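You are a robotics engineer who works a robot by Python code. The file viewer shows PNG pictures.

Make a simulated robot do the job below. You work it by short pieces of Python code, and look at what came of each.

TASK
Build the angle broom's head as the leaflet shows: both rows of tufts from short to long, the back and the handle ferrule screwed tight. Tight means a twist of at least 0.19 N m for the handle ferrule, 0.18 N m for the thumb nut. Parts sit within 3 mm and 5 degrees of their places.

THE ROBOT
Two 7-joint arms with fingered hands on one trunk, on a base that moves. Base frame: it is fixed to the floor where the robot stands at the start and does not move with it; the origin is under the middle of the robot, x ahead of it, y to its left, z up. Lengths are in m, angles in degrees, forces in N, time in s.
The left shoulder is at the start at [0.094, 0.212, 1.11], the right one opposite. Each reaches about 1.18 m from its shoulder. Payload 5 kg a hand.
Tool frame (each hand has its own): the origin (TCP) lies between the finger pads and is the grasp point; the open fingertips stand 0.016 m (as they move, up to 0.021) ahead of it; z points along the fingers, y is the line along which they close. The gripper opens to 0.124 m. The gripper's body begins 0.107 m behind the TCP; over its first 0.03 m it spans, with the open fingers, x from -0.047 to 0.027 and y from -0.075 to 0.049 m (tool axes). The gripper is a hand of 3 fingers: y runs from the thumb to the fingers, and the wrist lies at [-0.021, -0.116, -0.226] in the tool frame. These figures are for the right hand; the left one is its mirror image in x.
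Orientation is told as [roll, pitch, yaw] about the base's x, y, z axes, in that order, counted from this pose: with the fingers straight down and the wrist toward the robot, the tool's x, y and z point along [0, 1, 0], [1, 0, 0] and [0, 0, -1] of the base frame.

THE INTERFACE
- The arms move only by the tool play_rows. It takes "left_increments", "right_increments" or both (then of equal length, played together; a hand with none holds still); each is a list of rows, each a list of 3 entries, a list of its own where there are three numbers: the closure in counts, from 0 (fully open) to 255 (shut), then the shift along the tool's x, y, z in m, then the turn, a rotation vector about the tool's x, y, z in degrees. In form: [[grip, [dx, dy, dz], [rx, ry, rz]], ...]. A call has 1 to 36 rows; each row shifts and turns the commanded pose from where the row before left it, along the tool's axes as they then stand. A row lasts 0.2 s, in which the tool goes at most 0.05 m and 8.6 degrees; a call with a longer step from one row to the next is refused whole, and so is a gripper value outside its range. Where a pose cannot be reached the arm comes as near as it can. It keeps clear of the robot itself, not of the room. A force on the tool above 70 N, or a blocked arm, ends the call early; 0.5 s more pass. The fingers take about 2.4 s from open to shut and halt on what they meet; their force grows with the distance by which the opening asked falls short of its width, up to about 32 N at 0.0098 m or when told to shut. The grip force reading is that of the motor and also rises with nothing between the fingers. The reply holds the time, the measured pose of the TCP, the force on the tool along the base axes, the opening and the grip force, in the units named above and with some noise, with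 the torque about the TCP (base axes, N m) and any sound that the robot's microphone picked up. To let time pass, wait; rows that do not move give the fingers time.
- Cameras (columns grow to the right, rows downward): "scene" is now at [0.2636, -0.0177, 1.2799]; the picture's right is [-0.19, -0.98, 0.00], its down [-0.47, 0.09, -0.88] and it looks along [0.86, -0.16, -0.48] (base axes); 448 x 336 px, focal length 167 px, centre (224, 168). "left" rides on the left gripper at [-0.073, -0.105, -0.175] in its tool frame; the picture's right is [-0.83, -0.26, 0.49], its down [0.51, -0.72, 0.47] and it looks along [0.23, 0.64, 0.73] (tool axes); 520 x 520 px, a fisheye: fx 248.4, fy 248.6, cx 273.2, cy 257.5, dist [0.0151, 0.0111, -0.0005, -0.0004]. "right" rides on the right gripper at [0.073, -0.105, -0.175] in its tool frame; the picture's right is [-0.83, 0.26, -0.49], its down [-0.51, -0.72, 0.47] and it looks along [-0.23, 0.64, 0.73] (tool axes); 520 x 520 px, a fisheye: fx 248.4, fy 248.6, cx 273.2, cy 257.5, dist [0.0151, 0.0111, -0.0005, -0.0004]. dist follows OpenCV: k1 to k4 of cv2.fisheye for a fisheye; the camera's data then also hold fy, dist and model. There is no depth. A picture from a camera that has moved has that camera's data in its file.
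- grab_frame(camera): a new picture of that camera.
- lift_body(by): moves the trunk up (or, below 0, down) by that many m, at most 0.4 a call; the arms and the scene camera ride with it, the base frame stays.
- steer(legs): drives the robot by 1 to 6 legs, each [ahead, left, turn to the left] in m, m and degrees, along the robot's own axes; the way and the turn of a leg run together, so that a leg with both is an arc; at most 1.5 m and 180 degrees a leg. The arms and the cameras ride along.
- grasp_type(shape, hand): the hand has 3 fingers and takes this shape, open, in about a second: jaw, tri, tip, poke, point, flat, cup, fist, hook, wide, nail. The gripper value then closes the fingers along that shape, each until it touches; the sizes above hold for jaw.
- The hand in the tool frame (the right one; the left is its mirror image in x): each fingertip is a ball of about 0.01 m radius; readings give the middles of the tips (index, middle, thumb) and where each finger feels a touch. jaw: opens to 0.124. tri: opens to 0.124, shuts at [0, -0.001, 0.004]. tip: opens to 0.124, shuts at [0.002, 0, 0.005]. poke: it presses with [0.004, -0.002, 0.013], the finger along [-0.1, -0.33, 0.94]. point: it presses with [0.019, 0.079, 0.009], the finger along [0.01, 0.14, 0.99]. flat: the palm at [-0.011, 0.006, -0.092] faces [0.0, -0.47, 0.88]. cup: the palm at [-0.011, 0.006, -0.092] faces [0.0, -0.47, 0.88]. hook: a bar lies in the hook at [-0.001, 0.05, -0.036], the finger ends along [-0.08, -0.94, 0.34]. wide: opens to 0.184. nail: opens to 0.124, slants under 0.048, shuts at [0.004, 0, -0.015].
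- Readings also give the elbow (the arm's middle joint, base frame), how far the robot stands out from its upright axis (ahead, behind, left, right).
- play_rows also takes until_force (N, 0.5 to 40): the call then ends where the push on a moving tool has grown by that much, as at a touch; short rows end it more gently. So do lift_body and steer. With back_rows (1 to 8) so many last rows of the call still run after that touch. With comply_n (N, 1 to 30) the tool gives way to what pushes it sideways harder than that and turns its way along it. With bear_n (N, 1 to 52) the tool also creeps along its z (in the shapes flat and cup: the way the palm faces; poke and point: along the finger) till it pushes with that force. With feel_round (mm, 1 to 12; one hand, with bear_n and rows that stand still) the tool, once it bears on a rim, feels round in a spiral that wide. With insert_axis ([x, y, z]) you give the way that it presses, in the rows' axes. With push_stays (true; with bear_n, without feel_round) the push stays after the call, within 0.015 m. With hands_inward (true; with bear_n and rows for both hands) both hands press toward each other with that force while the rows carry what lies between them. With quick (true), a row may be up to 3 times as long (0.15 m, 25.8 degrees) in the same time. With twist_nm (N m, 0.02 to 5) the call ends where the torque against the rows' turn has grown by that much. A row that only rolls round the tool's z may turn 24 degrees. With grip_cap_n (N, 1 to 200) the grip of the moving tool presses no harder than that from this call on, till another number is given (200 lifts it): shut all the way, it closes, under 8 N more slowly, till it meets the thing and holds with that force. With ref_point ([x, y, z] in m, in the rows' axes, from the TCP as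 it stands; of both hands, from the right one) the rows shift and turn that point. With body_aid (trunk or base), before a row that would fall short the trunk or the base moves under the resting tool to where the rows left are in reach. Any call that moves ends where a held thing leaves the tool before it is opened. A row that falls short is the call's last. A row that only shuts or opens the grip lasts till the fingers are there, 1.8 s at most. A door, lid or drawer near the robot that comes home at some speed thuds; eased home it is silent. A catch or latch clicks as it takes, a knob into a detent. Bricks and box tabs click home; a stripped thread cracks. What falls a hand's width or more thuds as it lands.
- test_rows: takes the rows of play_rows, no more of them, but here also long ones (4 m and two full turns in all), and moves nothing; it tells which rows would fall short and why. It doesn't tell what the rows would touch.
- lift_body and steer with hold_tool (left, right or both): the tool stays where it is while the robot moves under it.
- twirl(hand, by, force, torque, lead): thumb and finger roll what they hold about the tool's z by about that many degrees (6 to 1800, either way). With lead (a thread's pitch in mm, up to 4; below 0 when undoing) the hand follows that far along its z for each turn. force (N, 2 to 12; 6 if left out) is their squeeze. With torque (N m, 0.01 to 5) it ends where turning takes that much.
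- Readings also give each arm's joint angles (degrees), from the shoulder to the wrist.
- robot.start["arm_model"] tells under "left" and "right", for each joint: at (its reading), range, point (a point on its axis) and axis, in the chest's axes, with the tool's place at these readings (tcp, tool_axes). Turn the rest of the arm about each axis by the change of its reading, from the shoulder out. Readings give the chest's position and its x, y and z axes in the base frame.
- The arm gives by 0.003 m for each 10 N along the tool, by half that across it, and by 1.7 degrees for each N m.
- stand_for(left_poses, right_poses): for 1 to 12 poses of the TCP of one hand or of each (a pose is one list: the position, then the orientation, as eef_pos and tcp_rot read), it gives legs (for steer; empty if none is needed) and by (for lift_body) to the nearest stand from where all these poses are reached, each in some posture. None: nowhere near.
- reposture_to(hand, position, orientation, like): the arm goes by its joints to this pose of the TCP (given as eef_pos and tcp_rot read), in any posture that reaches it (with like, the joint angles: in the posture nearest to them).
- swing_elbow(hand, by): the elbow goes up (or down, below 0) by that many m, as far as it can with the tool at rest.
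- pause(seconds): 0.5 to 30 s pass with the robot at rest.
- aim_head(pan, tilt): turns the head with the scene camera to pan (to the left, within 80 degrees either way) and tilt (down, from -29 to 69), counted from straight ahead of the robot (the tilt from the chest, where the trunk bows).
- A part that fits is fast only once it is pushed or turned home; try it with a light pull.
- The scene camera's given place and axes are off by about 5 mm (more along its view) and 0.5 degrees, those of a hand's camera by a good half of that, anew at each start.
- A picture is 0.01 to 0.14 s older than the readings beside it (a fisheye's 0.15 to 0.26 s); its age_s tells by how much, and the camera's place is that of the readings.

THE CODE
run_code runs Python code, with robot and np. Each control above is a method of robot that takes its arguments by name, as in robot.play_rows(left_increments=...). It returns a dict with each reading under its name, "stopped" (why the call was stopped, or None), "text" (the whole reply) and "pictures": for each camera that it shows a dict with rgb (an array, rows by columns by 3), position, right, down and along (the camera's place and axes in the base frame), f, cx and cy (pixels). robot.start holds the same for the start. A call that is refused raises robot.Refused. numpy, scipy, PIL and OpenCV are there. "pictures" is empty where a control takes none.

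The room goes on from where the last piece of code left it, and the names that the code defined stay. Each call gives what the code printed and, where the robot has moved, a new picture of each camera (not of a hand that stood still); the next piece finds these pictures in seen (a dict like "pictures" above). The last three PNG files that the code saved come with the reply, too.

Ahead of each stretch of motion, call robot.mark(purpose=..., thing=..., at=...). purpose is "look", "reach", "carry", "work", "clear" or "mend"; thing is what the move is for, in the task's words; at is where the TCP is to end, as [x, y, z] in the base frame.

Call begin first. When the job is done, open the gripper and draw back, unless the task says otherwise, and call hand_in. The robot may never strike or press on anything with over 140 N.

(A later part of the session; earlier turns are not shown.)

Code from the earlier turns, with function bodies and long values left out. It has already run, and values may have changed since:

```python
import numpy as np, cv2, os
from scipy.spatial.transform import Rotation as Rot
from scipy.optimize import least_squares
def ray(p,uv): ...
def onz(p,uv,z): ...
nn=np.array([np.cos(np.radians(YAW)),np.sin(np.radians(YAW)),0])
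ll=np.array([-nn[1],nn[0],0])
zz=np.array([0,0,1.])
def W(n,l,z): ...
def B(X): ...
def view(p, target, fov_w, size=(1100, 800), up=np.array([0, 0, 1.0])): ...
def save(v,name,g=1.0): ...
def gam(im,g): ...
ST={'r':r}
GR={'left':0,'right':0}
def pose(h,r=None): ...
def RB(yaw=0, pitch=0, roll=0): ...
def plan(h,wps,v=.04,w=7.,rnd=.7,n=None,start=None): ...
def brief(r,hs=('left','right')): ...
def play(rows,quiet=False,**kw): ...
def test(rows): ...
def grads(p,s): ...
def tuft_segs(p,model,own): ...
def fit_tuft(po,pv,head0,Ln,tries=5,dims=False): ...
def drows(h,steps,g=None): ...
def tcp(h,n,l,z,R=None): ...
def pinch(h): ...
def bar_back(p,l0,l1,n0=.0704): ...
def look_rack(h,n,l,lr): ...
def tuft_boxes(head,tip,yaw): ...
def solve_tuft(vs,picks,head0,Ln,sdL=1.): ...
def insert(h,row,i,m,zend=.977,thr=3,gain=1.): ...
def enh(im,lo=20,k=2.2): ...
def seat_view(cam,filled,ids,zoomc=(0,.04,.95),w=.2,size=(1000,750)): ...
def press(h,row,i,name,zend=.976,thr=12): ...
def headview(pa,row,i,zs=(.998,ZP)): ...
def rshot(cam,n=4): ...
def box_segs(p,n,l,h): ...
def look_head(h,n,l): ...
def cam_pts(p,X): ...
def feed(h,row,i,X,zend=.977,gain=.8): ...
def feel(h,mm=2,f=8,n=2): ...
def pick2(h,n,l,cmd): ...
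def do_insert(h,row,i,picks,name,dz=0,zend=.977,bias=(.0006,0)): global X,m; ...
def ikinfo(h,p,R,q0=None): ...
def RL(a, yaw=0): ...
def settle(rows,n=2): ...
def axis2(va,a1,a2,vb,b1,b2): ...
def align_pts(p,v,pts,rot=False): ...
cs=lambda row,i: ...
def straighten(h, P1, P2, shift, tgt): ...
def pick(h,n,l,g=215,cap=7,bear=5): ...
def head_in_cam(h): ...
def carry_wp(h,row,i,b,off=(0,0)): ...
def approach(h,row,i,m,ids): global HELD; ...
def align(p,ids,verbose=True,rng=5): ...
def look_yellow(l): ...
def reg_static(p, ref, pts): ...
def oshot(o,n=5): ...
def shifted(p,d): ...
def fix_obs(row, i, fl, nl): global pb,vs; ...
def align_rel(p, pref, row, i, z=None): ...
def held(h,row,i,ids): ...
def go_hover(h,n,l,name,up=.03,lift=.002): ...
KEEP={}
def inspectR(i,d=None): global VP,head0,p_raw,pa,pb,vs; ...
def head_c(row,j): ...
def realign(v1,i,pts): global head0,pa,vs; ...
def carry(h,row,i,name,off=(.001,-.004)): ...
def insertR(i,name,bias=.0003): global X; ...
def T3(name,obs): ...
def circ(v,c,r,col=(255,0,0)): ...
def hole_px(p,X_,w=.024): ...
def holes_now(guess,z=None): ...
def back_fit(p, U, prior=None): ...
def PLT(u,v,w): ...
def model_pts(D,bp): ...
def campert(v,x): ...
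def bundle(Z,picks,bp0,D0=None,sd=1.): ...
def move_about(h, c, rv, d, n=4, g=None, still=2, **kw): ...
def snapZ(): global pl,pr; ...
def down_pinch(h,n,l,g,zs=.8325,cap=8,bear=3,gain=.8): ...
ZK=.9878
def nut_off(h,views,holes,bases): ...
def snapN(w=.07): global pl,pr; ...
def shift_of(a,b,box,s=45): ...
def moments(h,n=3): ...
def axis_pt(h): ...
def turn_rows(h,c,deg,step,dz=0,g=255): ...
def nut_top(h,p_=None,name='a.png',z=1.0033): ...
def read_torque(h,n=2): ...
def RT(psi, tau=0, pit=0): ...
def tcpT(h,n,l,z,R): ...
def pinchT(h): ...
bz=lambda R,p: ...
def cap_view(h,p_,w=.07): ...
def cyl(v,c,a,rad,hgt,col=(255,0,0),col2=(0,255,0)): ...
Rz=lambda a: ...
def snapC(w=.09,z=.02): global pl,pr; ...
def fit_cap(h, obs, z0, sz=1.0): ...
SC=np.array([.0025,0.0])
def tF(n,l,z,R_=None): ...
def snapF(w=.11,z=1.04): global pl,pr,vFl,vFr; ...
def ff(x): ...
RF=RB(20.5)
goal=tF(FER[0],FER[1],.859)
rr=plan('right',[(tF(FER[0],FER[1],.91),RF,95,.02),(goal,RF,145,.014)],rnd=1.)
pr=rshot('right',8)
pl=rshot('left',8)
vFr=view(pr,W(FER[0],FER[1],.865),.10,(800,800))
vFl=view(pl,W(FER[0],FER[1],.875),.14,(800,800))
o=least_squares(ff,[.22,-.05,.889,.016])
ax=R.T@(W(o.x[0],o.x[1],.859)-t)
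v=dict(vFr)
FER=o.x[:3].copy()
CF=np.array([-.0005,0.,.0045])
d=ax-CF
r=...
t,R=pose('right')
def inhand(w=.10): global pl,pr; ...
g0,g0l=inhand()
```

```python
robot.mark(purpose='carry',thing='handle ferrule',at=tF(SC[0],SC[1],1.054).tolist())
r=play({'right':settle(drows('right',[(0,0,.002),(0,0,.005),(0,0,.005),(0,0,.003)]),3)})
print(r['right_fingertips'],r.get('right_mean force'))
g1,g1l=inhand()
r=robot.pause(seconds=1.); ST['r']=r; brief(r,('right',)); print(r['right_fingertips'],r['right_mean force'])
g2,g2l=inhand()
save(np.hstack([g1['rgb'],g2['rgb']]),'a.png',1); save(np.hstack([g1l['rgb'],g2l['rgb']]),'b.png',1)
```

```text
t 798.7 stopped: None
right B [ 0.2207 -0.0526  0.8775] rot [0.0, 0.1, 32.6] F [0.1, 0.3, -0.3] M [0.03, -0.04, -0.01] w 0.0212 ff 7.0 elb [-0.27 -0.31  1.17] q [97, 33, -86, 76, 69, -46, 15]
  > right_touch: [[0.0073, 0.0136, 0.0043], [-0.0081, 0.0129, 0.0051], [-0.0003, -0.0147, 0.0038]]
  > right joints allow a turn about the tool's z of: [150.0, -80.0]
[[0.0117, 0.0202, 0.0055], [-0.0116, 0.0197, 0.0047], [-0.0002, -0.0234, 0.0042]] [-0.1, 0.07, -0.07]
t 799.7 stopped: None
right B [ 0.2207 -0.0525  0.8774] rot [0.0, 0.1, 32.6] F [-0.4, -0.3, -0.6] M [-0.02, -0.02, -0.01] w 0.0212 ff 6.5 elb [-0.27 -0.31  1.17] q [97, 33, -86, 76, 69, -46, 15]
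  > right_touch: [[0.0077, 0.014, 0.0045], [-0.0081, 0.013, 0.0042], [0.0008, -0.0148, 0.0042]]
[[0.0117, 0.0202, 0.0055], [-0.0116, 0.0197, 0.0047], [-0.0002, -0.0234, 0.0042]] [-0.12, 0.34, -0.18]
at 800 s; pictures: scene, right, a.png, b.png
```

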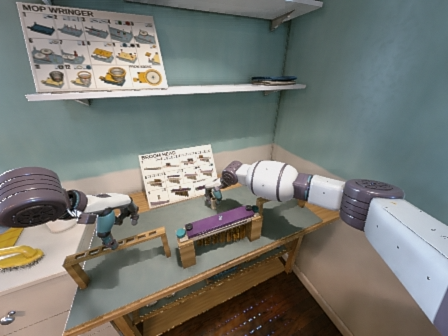

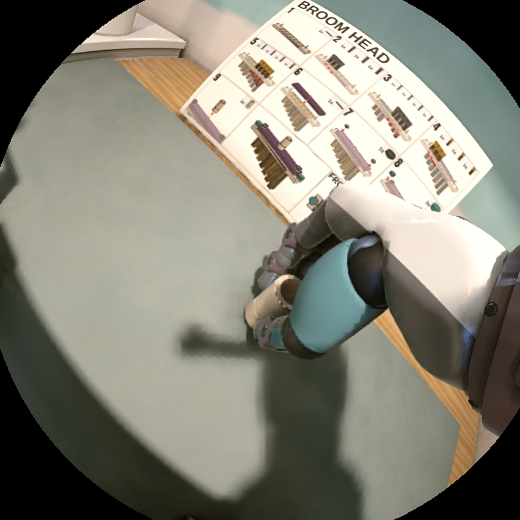

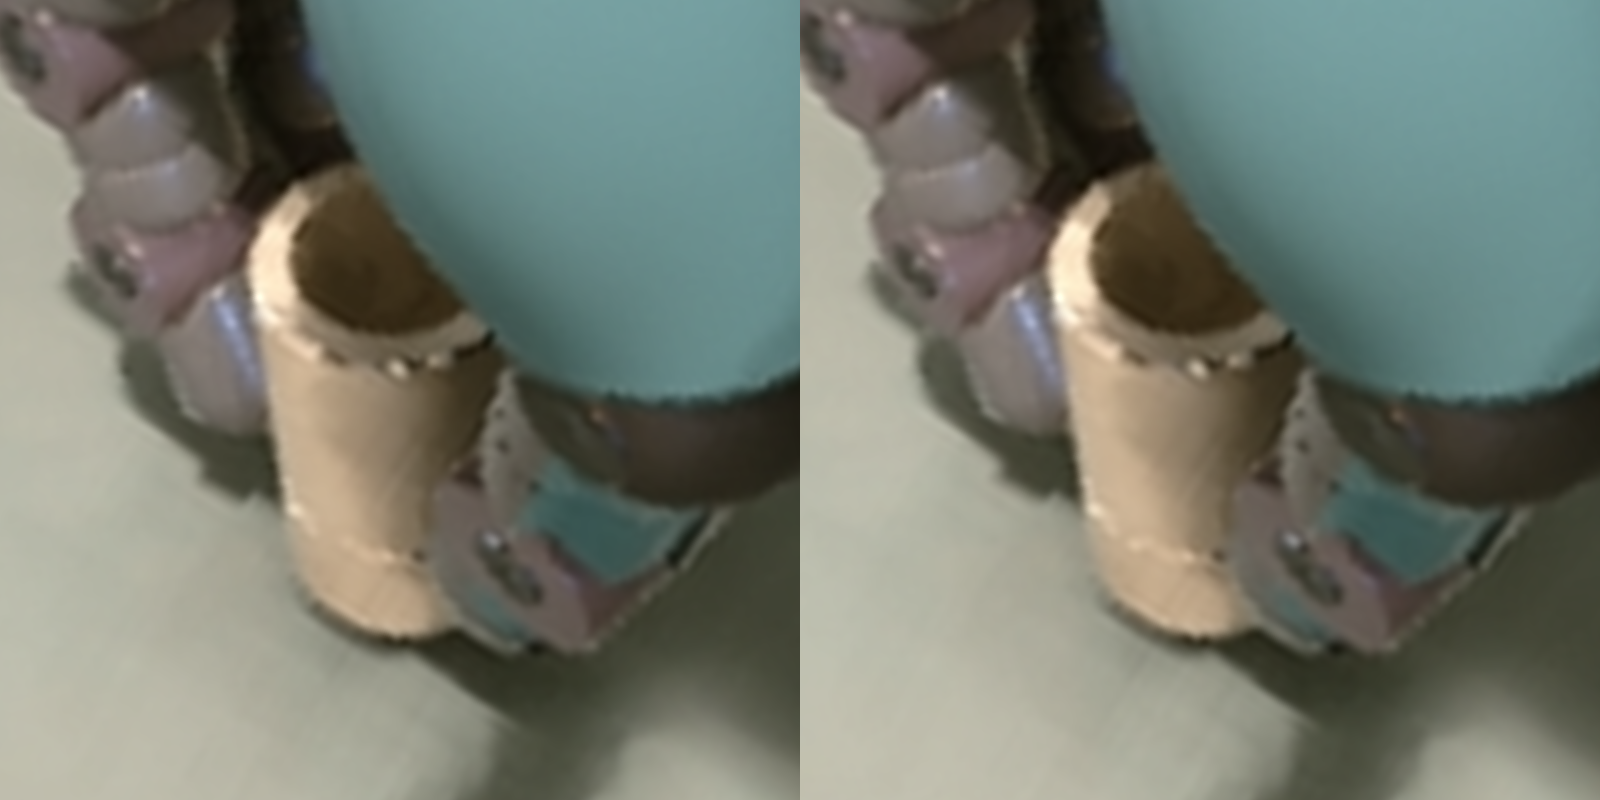

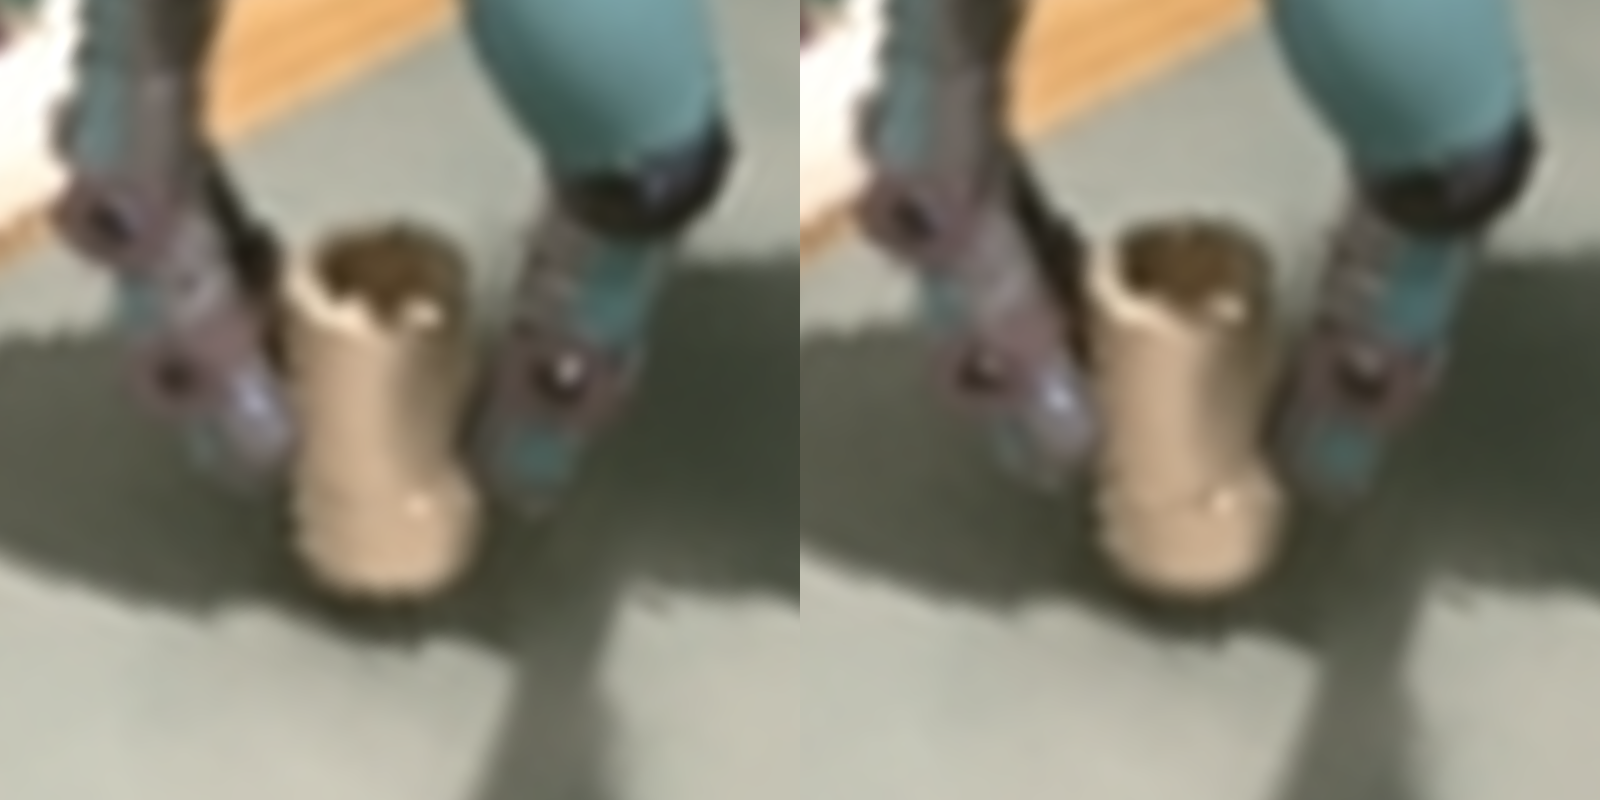

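```python
t,R=pose('right'); HB=.8583-.8325
goal=tF(SC[0],SC[1],1.003+.025+HB)
rr=plan('right',[(tF(.215,-.051,.93),RF,255,.012),(tF(.18,-.043,1.015),RF,255,.015),(tF(.09,-.02,1.058),RF,255,.016),(goal,RF,255,.014)],rnd=1.0)
print(len(rr)); test({'right':rr})
robot.mark(purpose='carry',thing='handle ferrule',at=goal.tolist())
r=play({'right':[[255,[0,0,0],[0,0,0]]]+settle(rr,3)},grip_cap_n=14)
t,R=pose('right'); print(B(t+R@CF),r['right_fingertips'])
snapF()
```

```text
28
every row is in reach
right fingertips at the last pose, as now bent (base frame): [[0.829, -0.293, 1.053], [0.842, -0.314, 1.054], [0.799, -0.327, 1.055]]
t 806.2 stopped: None
right B [0.0023 0.0012 1.0587] rot [-0.1, -0.2, 33.1] F [0.1, -0.2, -0.3] M [0.01, -0.01, 0.01] w 0.0222 ff 10.2 elb [-0.38 -0.4   1.26] q [107, 52, -84, 120, 65, -64, 40]
  > right_touch: [[0.0088, 0.0144, 0.0051], [-0.0098, 0.0134, 0.0041], [-0.0009, -0.0151, 0.0043]]
  > right joints allow a turn about the tool's z of: [130.0, -200.0]
[0.0025 0.0008 1.0542] [[0.0116, 0.0206, 0.0046], [-0.0127, 0.0189, 0.0041], [-0.0005, -0.0228, 0.0025]]
at 806 s; pictures: scene, right, a.png
```

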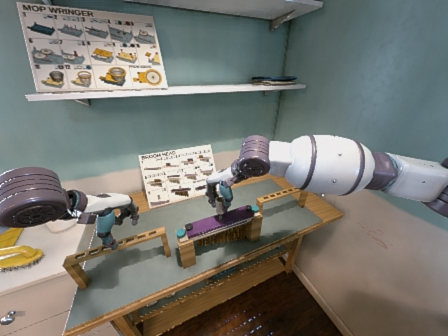

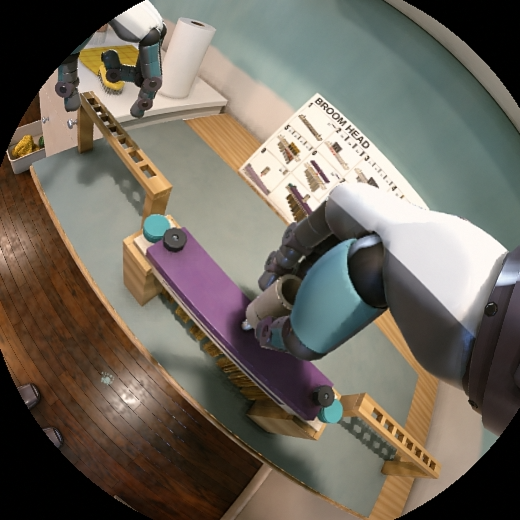

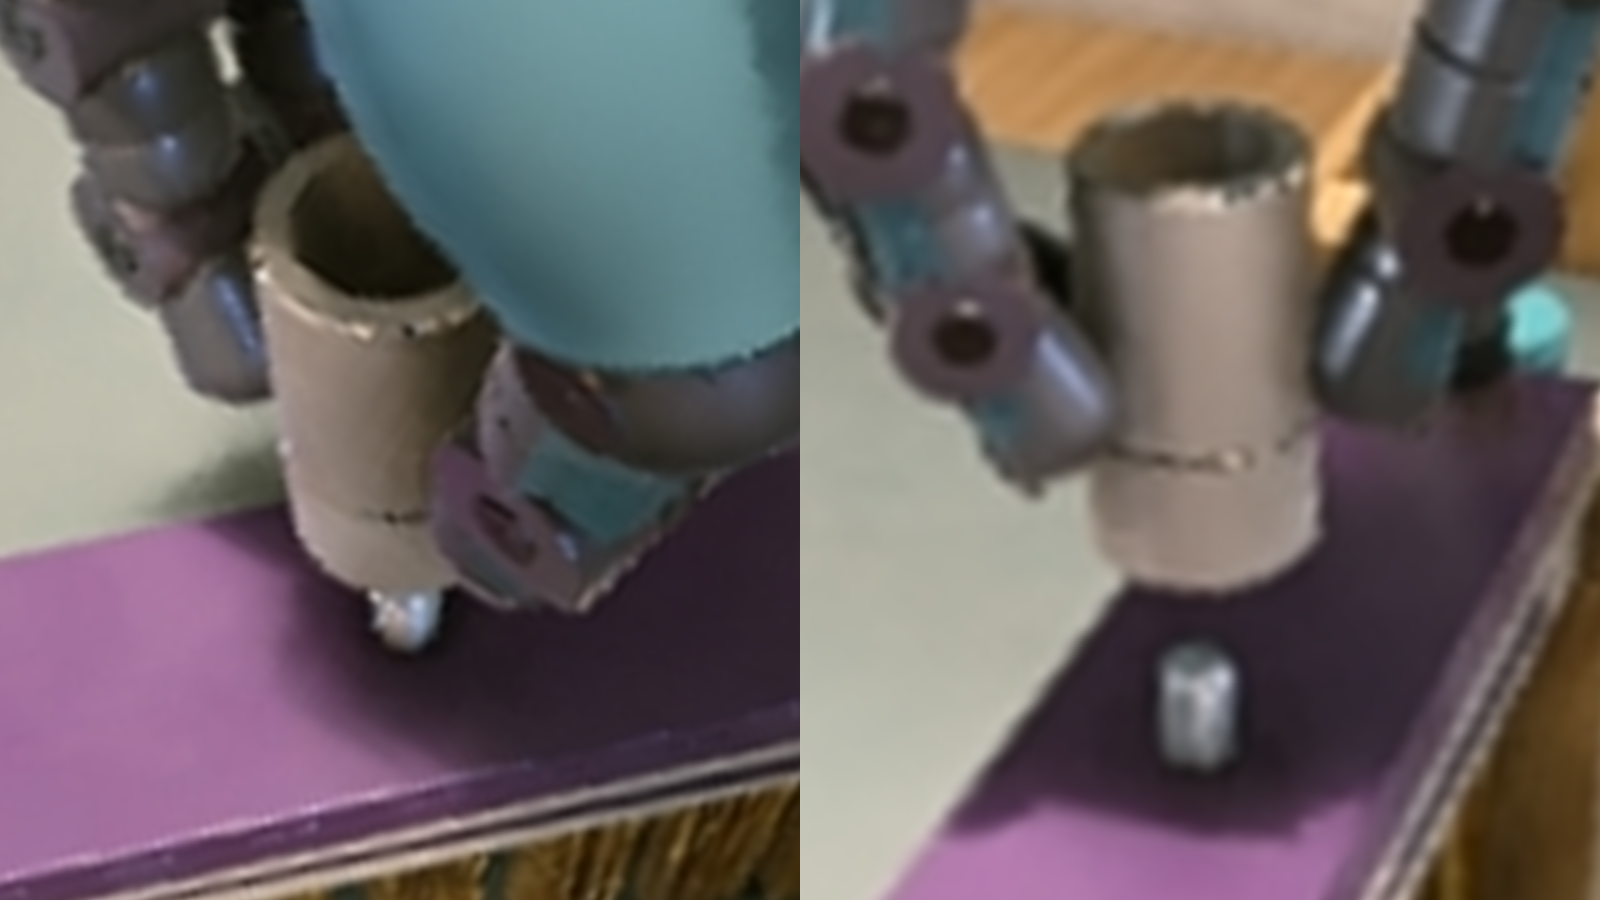

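```python
def fit_fer(obs,z0):
    S=W(SC[0],SC[1],ZK); vs_=[]
    for v,sb,tp,bt in obs:
        d=onz(v,sb,ZK)-S; print(' cam offset',(B(d+W(0,0,0))*1000).round(1)); vs_.append((dict(v,position=v['position']-d),np.array(tp,float),np.array(bt,float)))
    def un(x):
        a=Rot.from_rotvec(np.radians(x[3])*nn+np.radians(x[4])*ll).apply(zz); b=W(SC[0]+x[0]*1e-3,SC[1]+x[1]*1e-3,z0+x[2]*1e-3); return b,a,.0162+x[5]*1e-3,.0162+x[6]*1e-3
    def f(x):
        b,a,rt,rb=un(x); out=[]
        for v,tp,bt in vs_:
            for pts,cc,rad in ((tp,b+a*.057,rt),(bt,b,rb)):
                if len(pts)==0: continue
                d=ray(v,pts); X_=v['position']+d*(((cc-v['position'])@a)/(d@a))[:,None]; out+=list((np.linalg.norm(X_-cc,axis=1)-rad)/.0004)
        return np.array(out+[x[2]/2,x[3]/5,x[4]/5,x[5]/.3,x[6]/.3])
    o=least_squares(f,np.zeros(7)); b,a,rt,rb=un(o.x); print('res',f(o.x).round(1)); print('foot minus stud',o.x[:2].round(1),'z',B(b)[2].round(4),'tilt n,l',o.x[3:5].round(1),'r',round(rt,4),round(rb,4))
    ims=[]
    for v,_,_ in vs_: v=dict(v); v['rgb']=gam(v['rgb'],.8); cyl(v,b+a*.057,a,rt,.057); cyl(v,W(SC[0],SC[1],1.003),zz,.005,1.003-ZK); ims.append(v['rgb'])
    save(np.hstack(ims),'a.png',1); return b,a,o.x
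b,a,x=fit_fer([(vFr,(406,626),[(250,240),(268,180),(305,145),(340,132),(270,285),(320,322),(390,337),(450,328),(482,308)],[(298,545),(330,578),(380,592),(440,588)]),
 (vFl,(399,749),[(268,165),(290,128),(345,105),(420,100),(485,115),(512,150),(500,185),(440,208),(370,208),(300,192)],[(293,540),(325,575),(390,593),(460,585),(515,550)])],1.028)
```

```text
cam offset [ 0.5 -1.1  0. ]
 cam offset [ 1.  -2.2  0. ]
res [-0.8  0.9  2.8  2.5 -2.3 -2.7 -1.7 -0.4 -1.1  0.7  0.2 -2.1 -2.3 -1.1 -1.8  0.3  1.4  1.2 -1.1  2.8  3.4 -0.3 -1.4 -2.7 -0.2  2.6  3.3  2.4 -0.4
 -0.4  0.2  0.4  1.4]
foot minus stud [-0.4  0.4] z 1.0272 tilt n,l [-2.   0.8] r 0.0163 0.0166
at 806 s; pictures: a.png
```

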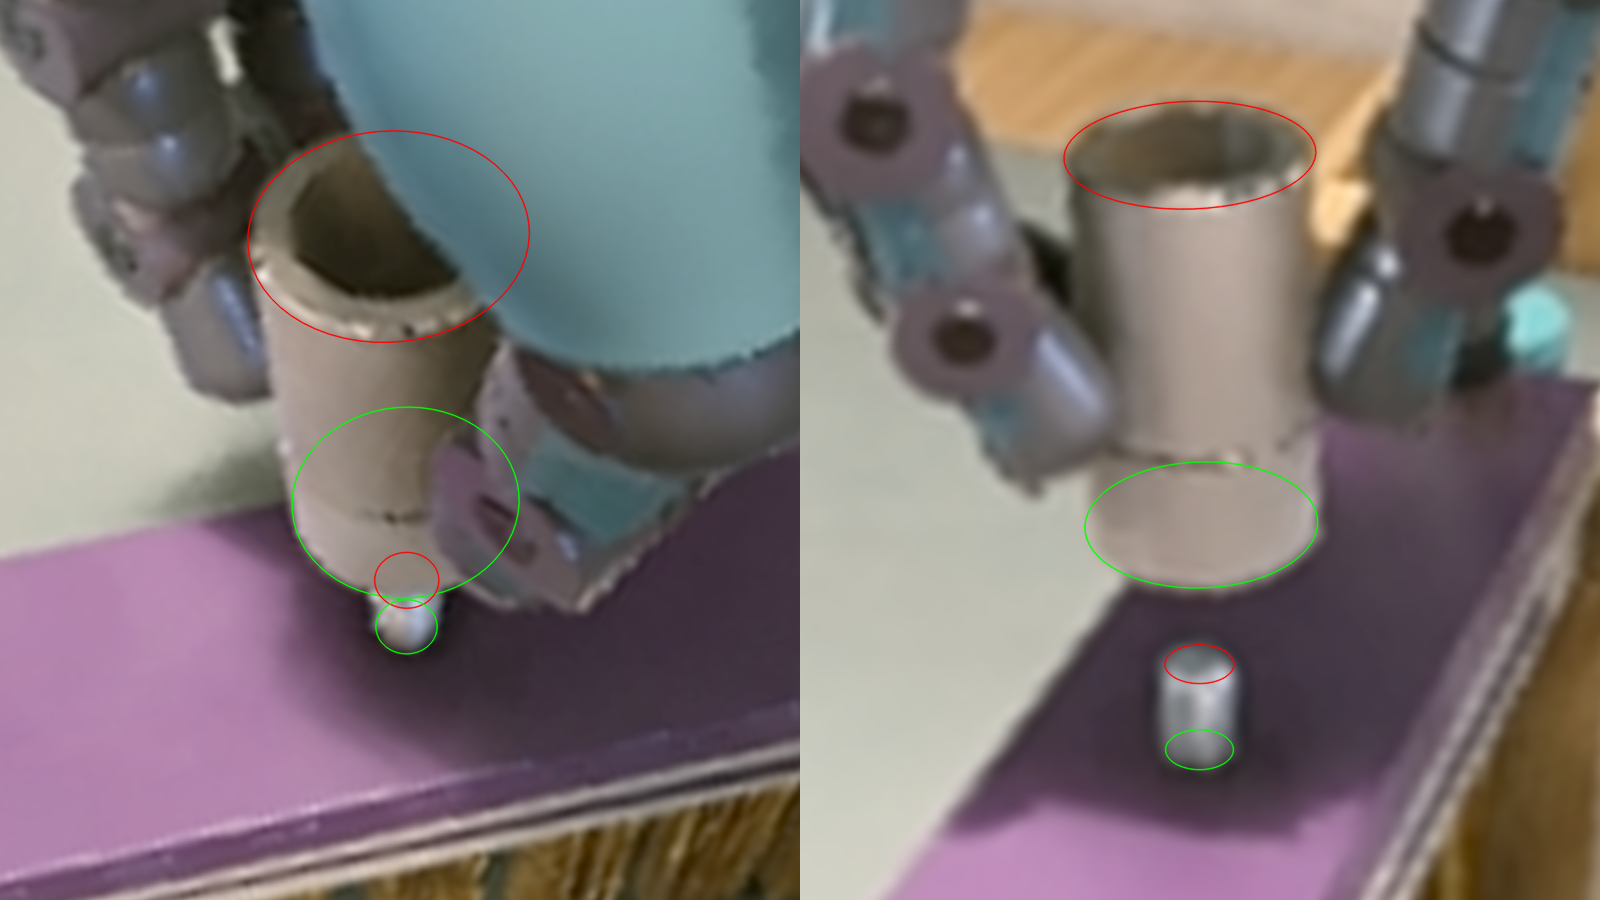

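```python
robot.mark(purpose='carry',thing='handle ferrule',at=(pose('right')[0]-.034*zz).tolist())
r=move_about('right',b,(1.8,-1.5,0),(.0007,-.0001,-.0195),n=6,still=3)
t,R=pose('right'); print(B(t+R@CF))
snapF(.10,1.025)
```

```text
t 808.1 stopped: None
right B [ 0.0009 -0.0008  1.0389] rot [0.9, -2.4, 33.1] F [0.8, -0.6, -0.1] M [-0.02, 0.01, -0.01] w 0.0211 ff 9.7 elb [-0.39 -0.41  1.24] q [105, 53, -84, 121, 62, -60, 41]
  > right_touch: [[0.0089, 0.0138, 0.0045], [-0.0097, 0.0128, 0.004], [0.0003, -0.0146, 0.0044]]
  > right joints allow a turn about the tool's z of: [130.0, -210.0]
[ 0.0013 -0.0012  1.0344]
at 808 s; pictures: scene, right, a.png
```

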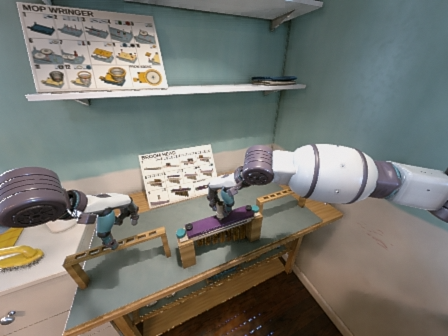

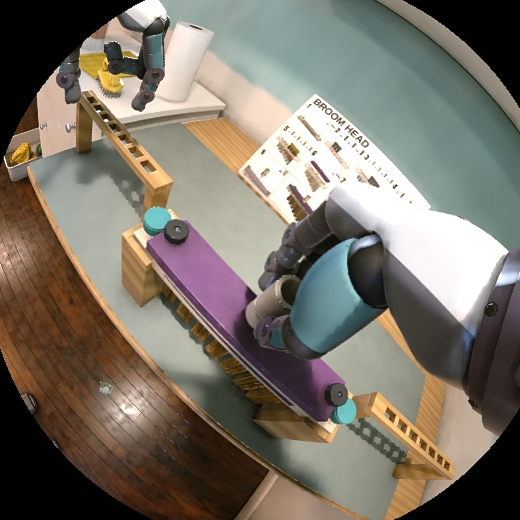

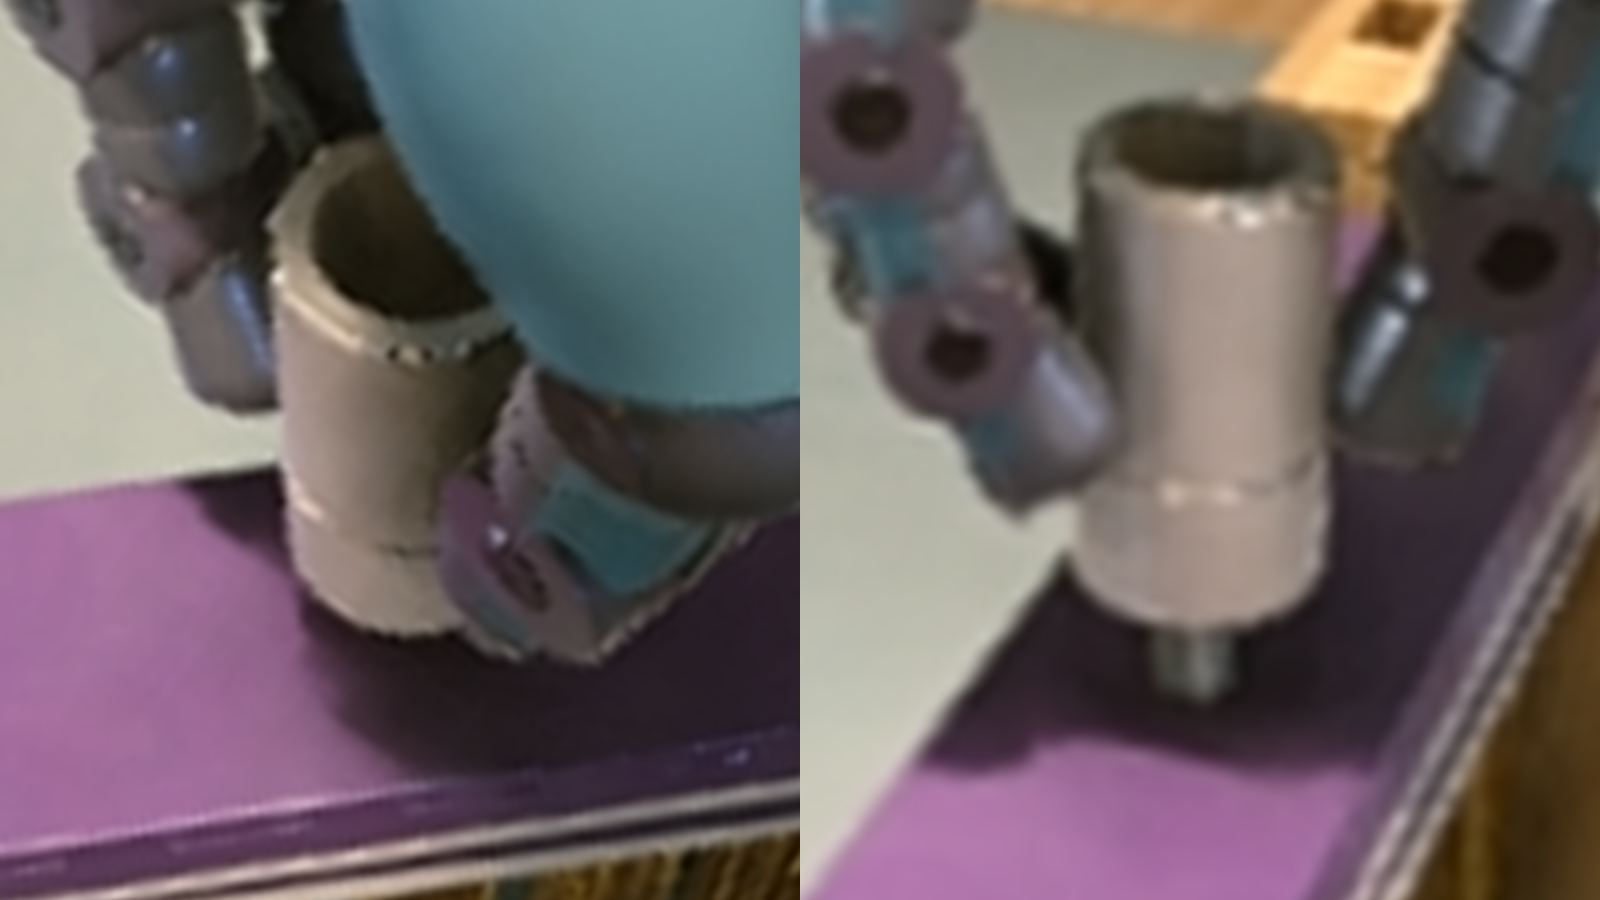

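```python
r=play({'right':settle(drows('right',[(.0006,.0006,-.0005),(.0003,.0003,-.001)]+[(0,0,-.0018)]*10),2)},until_force=3)
t,R=pose('right'); print(B(t+R@CF),'foot z',B(t+R@CF)[2]-.027)
snapF(.10,1.025)
```

```text
t 810.6 stopped: stopped in row 10 (right hand): the force on the tool changed by as much as was asked; the commanded pose now lies on the row's line, as far along as the tool got
right B [ 0.002  -0.001   1.0266] rot [0.9, -2.3, 33.0] F [0.3, -2.8, 1.4] M [-0.05, 0.04, -0.02] w 0.02 ff 13.1 elb [-0.39 -0.41  1.24] q [103, 53, -84, 121, 60, -60, 41]
  > right_touch: [[0.0088, 0.0131, 0.0052], [-0.0103, 0.0133, 0.0054], [-0.0009, -0.0152, 0.0034]]
  > right joints allow a turn about the tool's z of: [130.0, -210.0]
  > stopped in row 10 (right hand): the force on the tool changed by as much as was asked; the commanded pose now lies on the row's line, as far along as the tool got
[ 0.0024 -0.0013  1.0221] foot z 0.9950963325968726
at 811 s; pictures: scene, right, a.png
```

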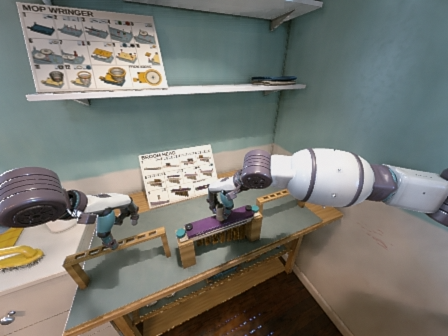

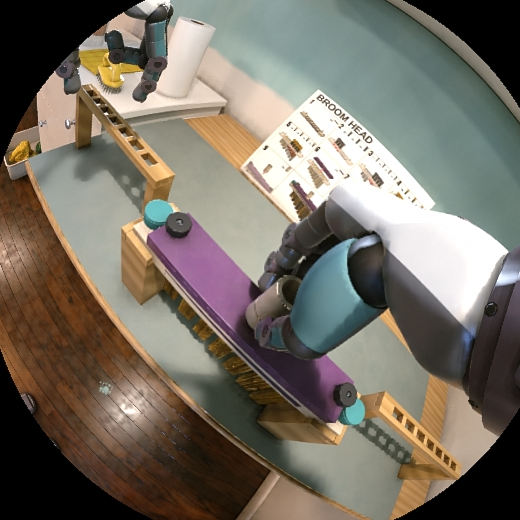

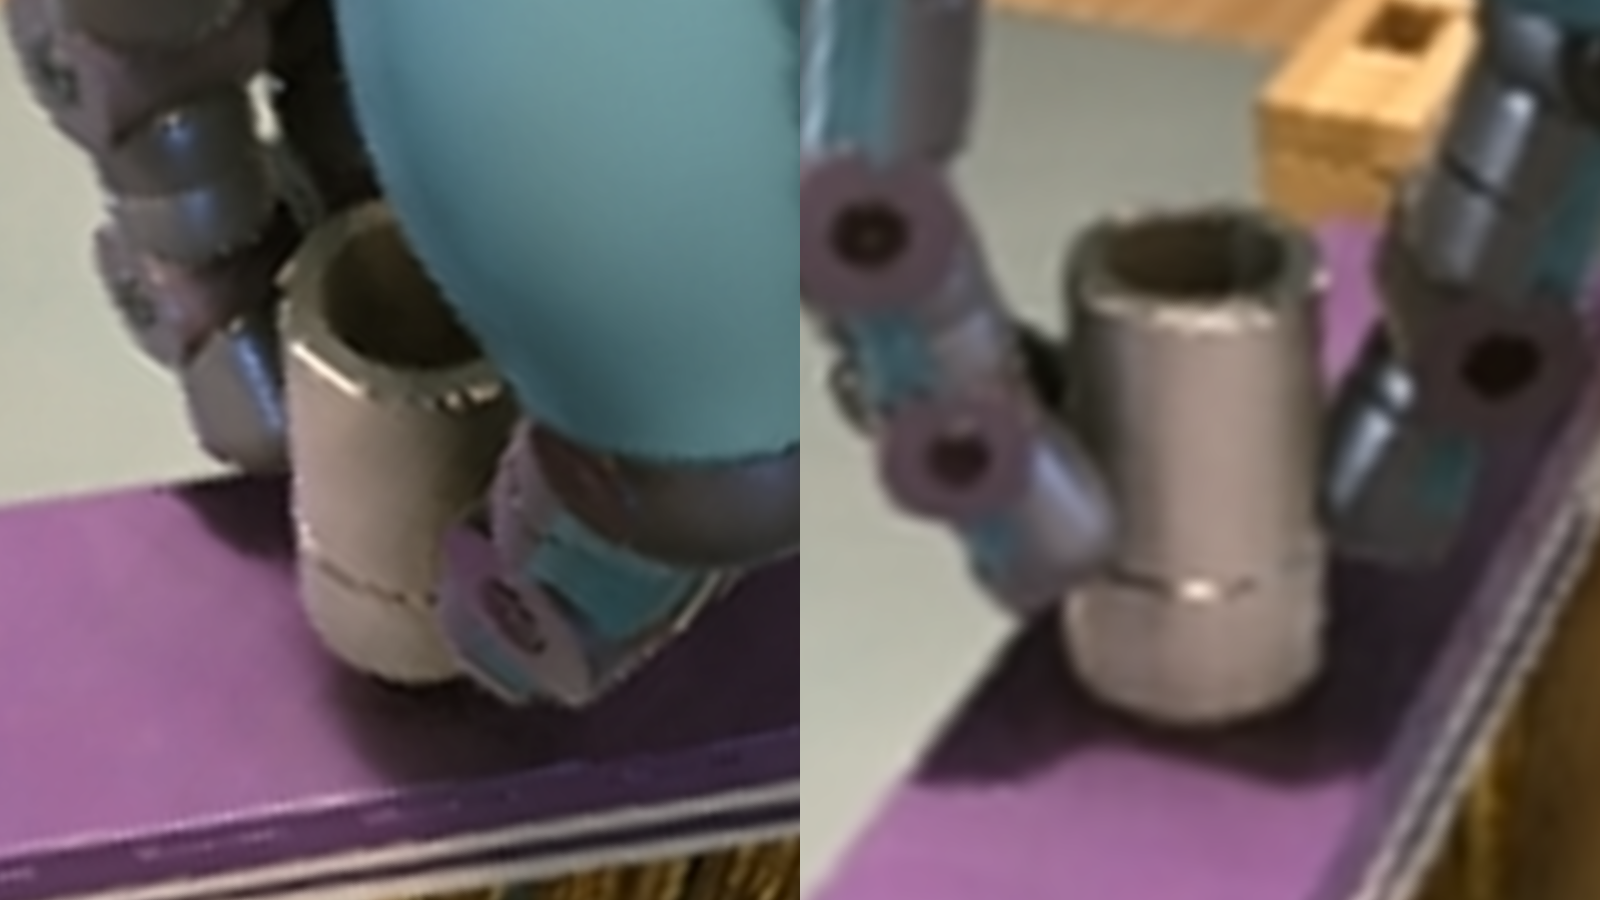

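```python
robot.mark(purpose='work',thing='handle ferrule',at=(pose('right')[0]-.003*zz).tolist())
r=play({'right':settle(drows('right',[(0,-.0005,-.0003),(0,-.0003,-.0008)]+[(0,0,-.0012)]*5),3)},until_force=5)
t,R=pose('right'); print(B(t+R@CF),'foot z',B(t+R@CF)[2]-.027,r.get('right_mean force'))
snapF(.10,1.025)
```

```text
t 812.2 stopped: stopped in row 5 (right hand): the force on the tool changed by as much as was asked; the commanded pose now lies on the row's line, as far along as the tool got
right B [ 0.0018 -0.0013  1.0266] rot [0.9, -2.3, 33.1] F [1.1, -0.8, 1.6] M [-0.04, 0.02, 0.0] w 0.0198 ff 14.0 elb [-0.39 -0.41  1.24] q [103, 53, -84, 121, 60, -60, 41]
  > right_touch: [[0.0091, 0.0131, 0.0051], [-0.01, 0.0128, 0.005], [-0.0011, -0.0152, 0.0037]]
  > right joints allow a turn about the tool's z of: [130.0, -210.0]
  > stopped in row 5 (right hand): the force on the tool changed by as much as was asked; the commanded pose now lies on the row's line, as far along as the tool got
[ 0.0021 -0.0016  1.0221] foot z 0.9950963325968726 None
at 812 s; pictures: scene, a.png
```

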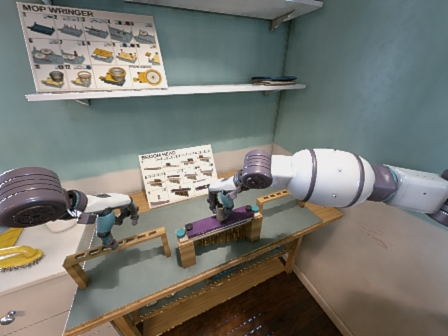

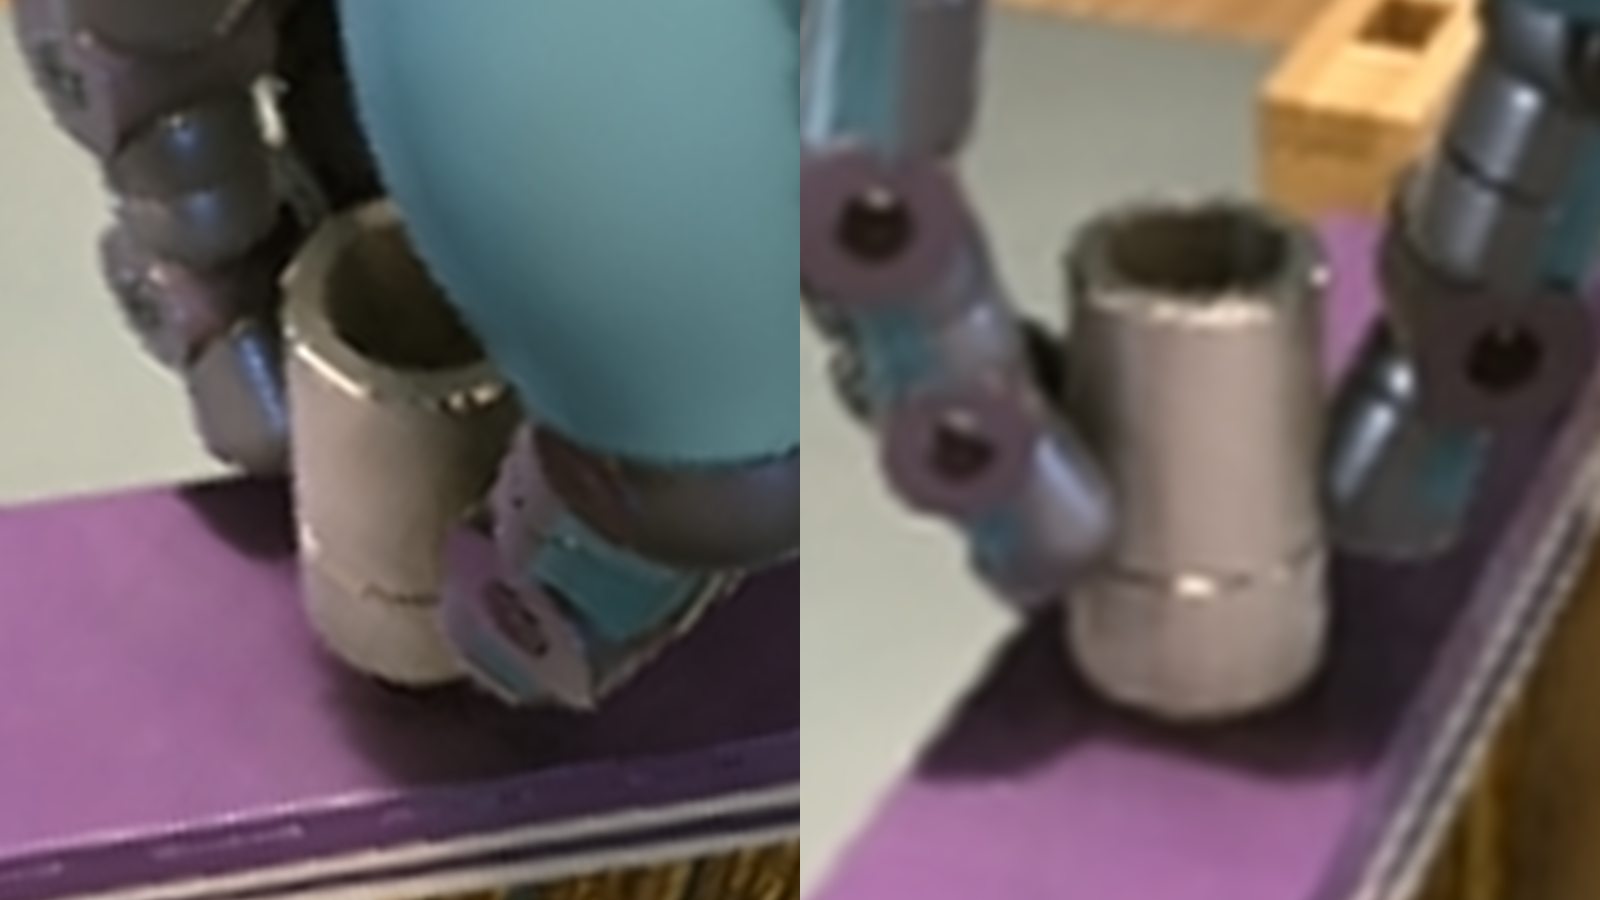

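```python
t,R=pose('right'); AXF=B(t+R@np.array([-.0005,0.,.0045]))[:2]; print(AXF)
robot.mark(purpose='reach',thing='handle ferrule',at=tcpT('right',AXF[0],AXF[1],1.033,RB(22)).tolist())
r=play({'right':[[150,[0,0,0],[0,0,0]]]},quiet=True); print(r['right_grip_width'],r.get('right_touch'),r['right_wrist_force'])
if r['right_grip_width']>.042:
    RF=RB(22)
    rr=plan('right',[(tcpT('right',AXF[0],AXF[1],1.07,RF),RF,80,.016)])
    r=play({'right':rr},quiet=True)
    r=robot.grasp_type(shape='tip',hand='right'); ST['r']=r; GR['right']=0; brief(r,('right',)); print(pinchT('right'),r['right_fingertips'])
    snapF(.11,1.03)
```

```text
[ 0.0021 -0.0016]
0.0488 None [0.5, -0.5, -0.2]
t 816.3 stopped: None
right B [ 0.0029 -0.0004  1.0725] rot [0.2, 0.2, 34.6] F [0.2, 0.2, -0.7] M [-0.03, 0.01, 0.02] w 0.1141 ff 0.0 elb [-0.38 -0.4   1.26] q [107, 52, -82, 119, 68, -64, 37]
[ 0.0017 -0.0003  1.068 ] [[0.002, 0.0672, 0.0049], [-0.0144, -0.0033, -0.051], [-0.0005, -0.0716, 0.0013]]
at 819 s; pictures: scene, right, a.png
```

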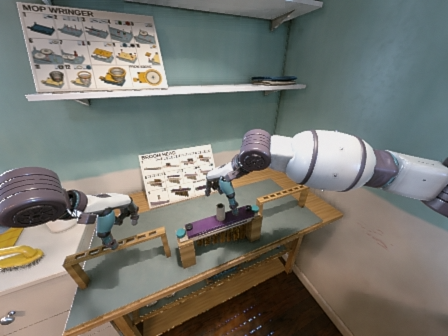

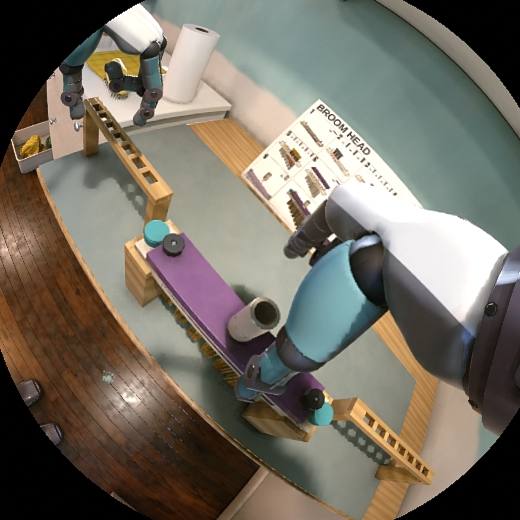

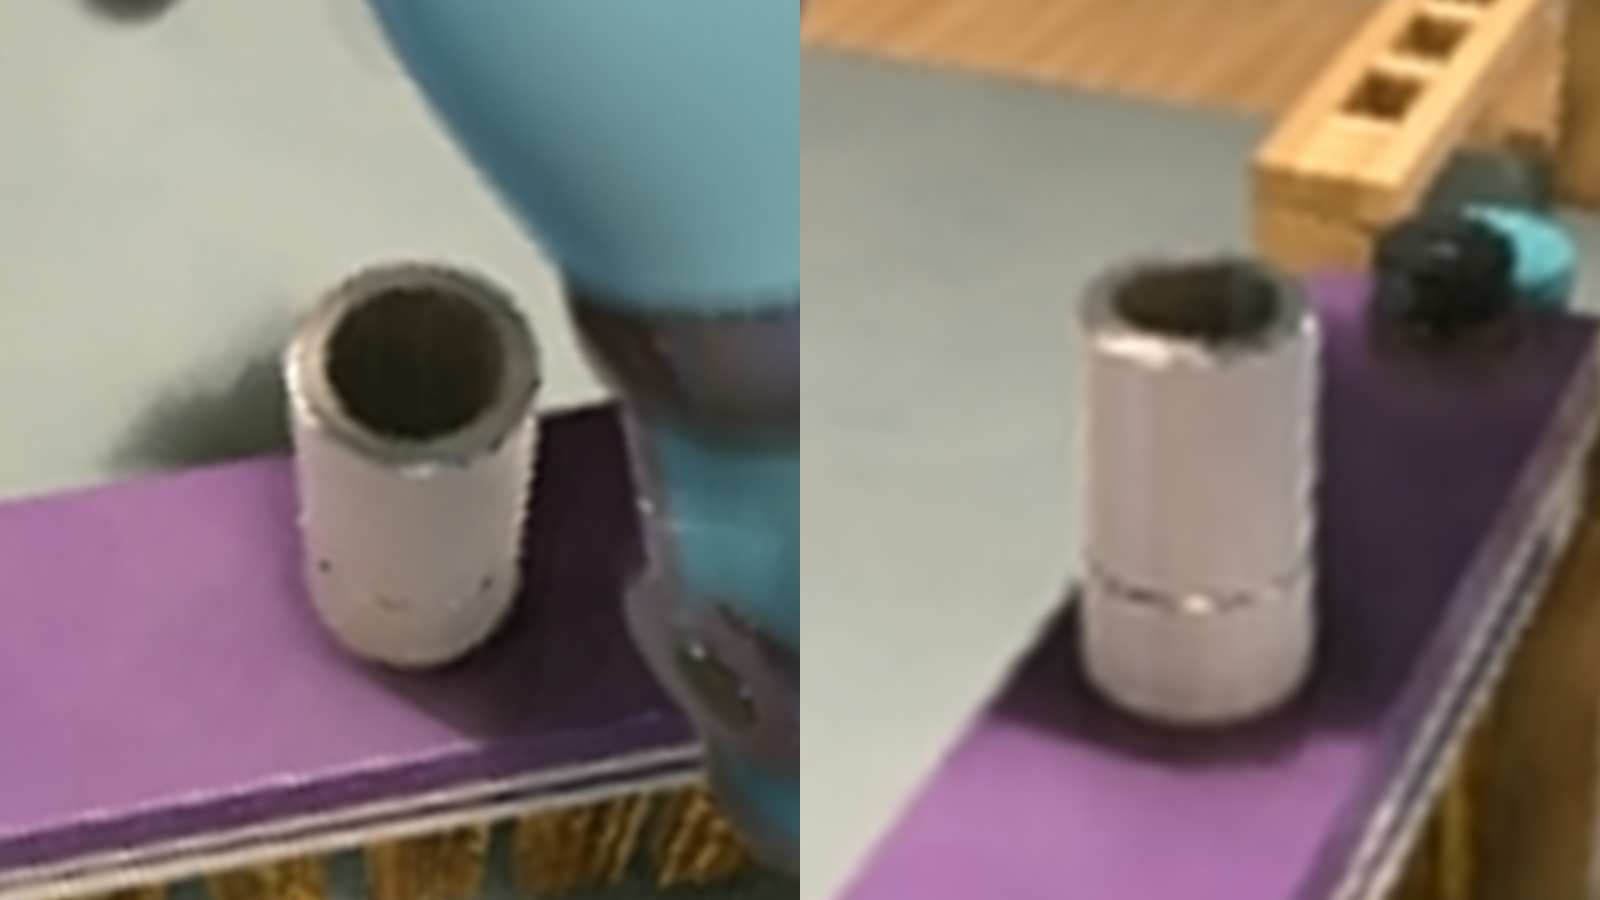

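```python
KEEP['f0_l']=pl; PL0=dict(pl)
tp=np.array([(289,360),(305,315),(350,275),(415,262),(480,275),(528,320),(539,365),(520,425),(470,462),(415,472),(350,455),(300,410)],float)
bt=np.array([(308,590),(335,640),(410,668),(475,648),(515,600)],float)
def ff2(x):
    c=W(x[0],x[1],x[2]); out=list((np.linalg.norm(np.array([onz(vFr,p,x[2]) for p in tp])-c,axis=1)-x[3])/.0004)
    c=W(x[0],x[1],x[2]-.057); out+=list((np.linalg.norm(np.array([onz(vFr,p,x[2]-.057) for p in bt])-c,axis=1)-x[3])/.0006)
    return out+[(x[2]-1.052)/.001]
o=least_squares(ff2,[0,0,1.052,.016]); print(o.x.round(4),np.round(ff2(o.x),1))
print(B(onz(vFl,(397,305),1.052)),B(onz(vFl,(397,722),.995)))
AX=(o.x[:2]+AXF)/2; print(AX)
CF=np.array([.001,-.001,.0045])
goal=tF(AX[0],AX[1],1.035)
rr=plan('right',[(goal,RF,160,.008)],rnd=.8)
r=play({'right':settle(rr,2)}); t,R=pose('right'); print(B(t+R@CF),r['right_fingertips'])
snapF(.11,1.03)
```

```text
[ 0.0015 -0.0017  1.0526  0.016 ] [-0.2 -0.2  0.3 -0.4  0.5  0.  -0.8 -0.3 -0.3 -0.4 -0.9 -0.3  0.5  1.3  1.1  0.6  0.9  0.6]
[ 0.0032 -0.0008  1.052 ] [-0.0025  0.0144  0.995 ]
[ 0.0018 -0.0017]
t 829.1 stopped: None
right B [ 0.0041 -0.0019  1.041 ] rot [0.1, 0.0, 34.2] F [0.2, 0.0, -0.2] M [0.02, 0.01, -0.01] w 0.0464 ff 0.1 elb [-0.38 -0.41  1.25] q [105, 52, -83, 119, 64, -62, 38]
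  > right joints allow a turn about the tool's z of: [130.0, -200.0]
[ 0.0028 -0.0014  1.0365] [[0.0012, 0.0333, 0.0051], [-0.0133, -0.0036, -0.0566], [-0.0004, -0.0349, 0.0041]]
at 829 s; pictures: scene, right, a.png
```

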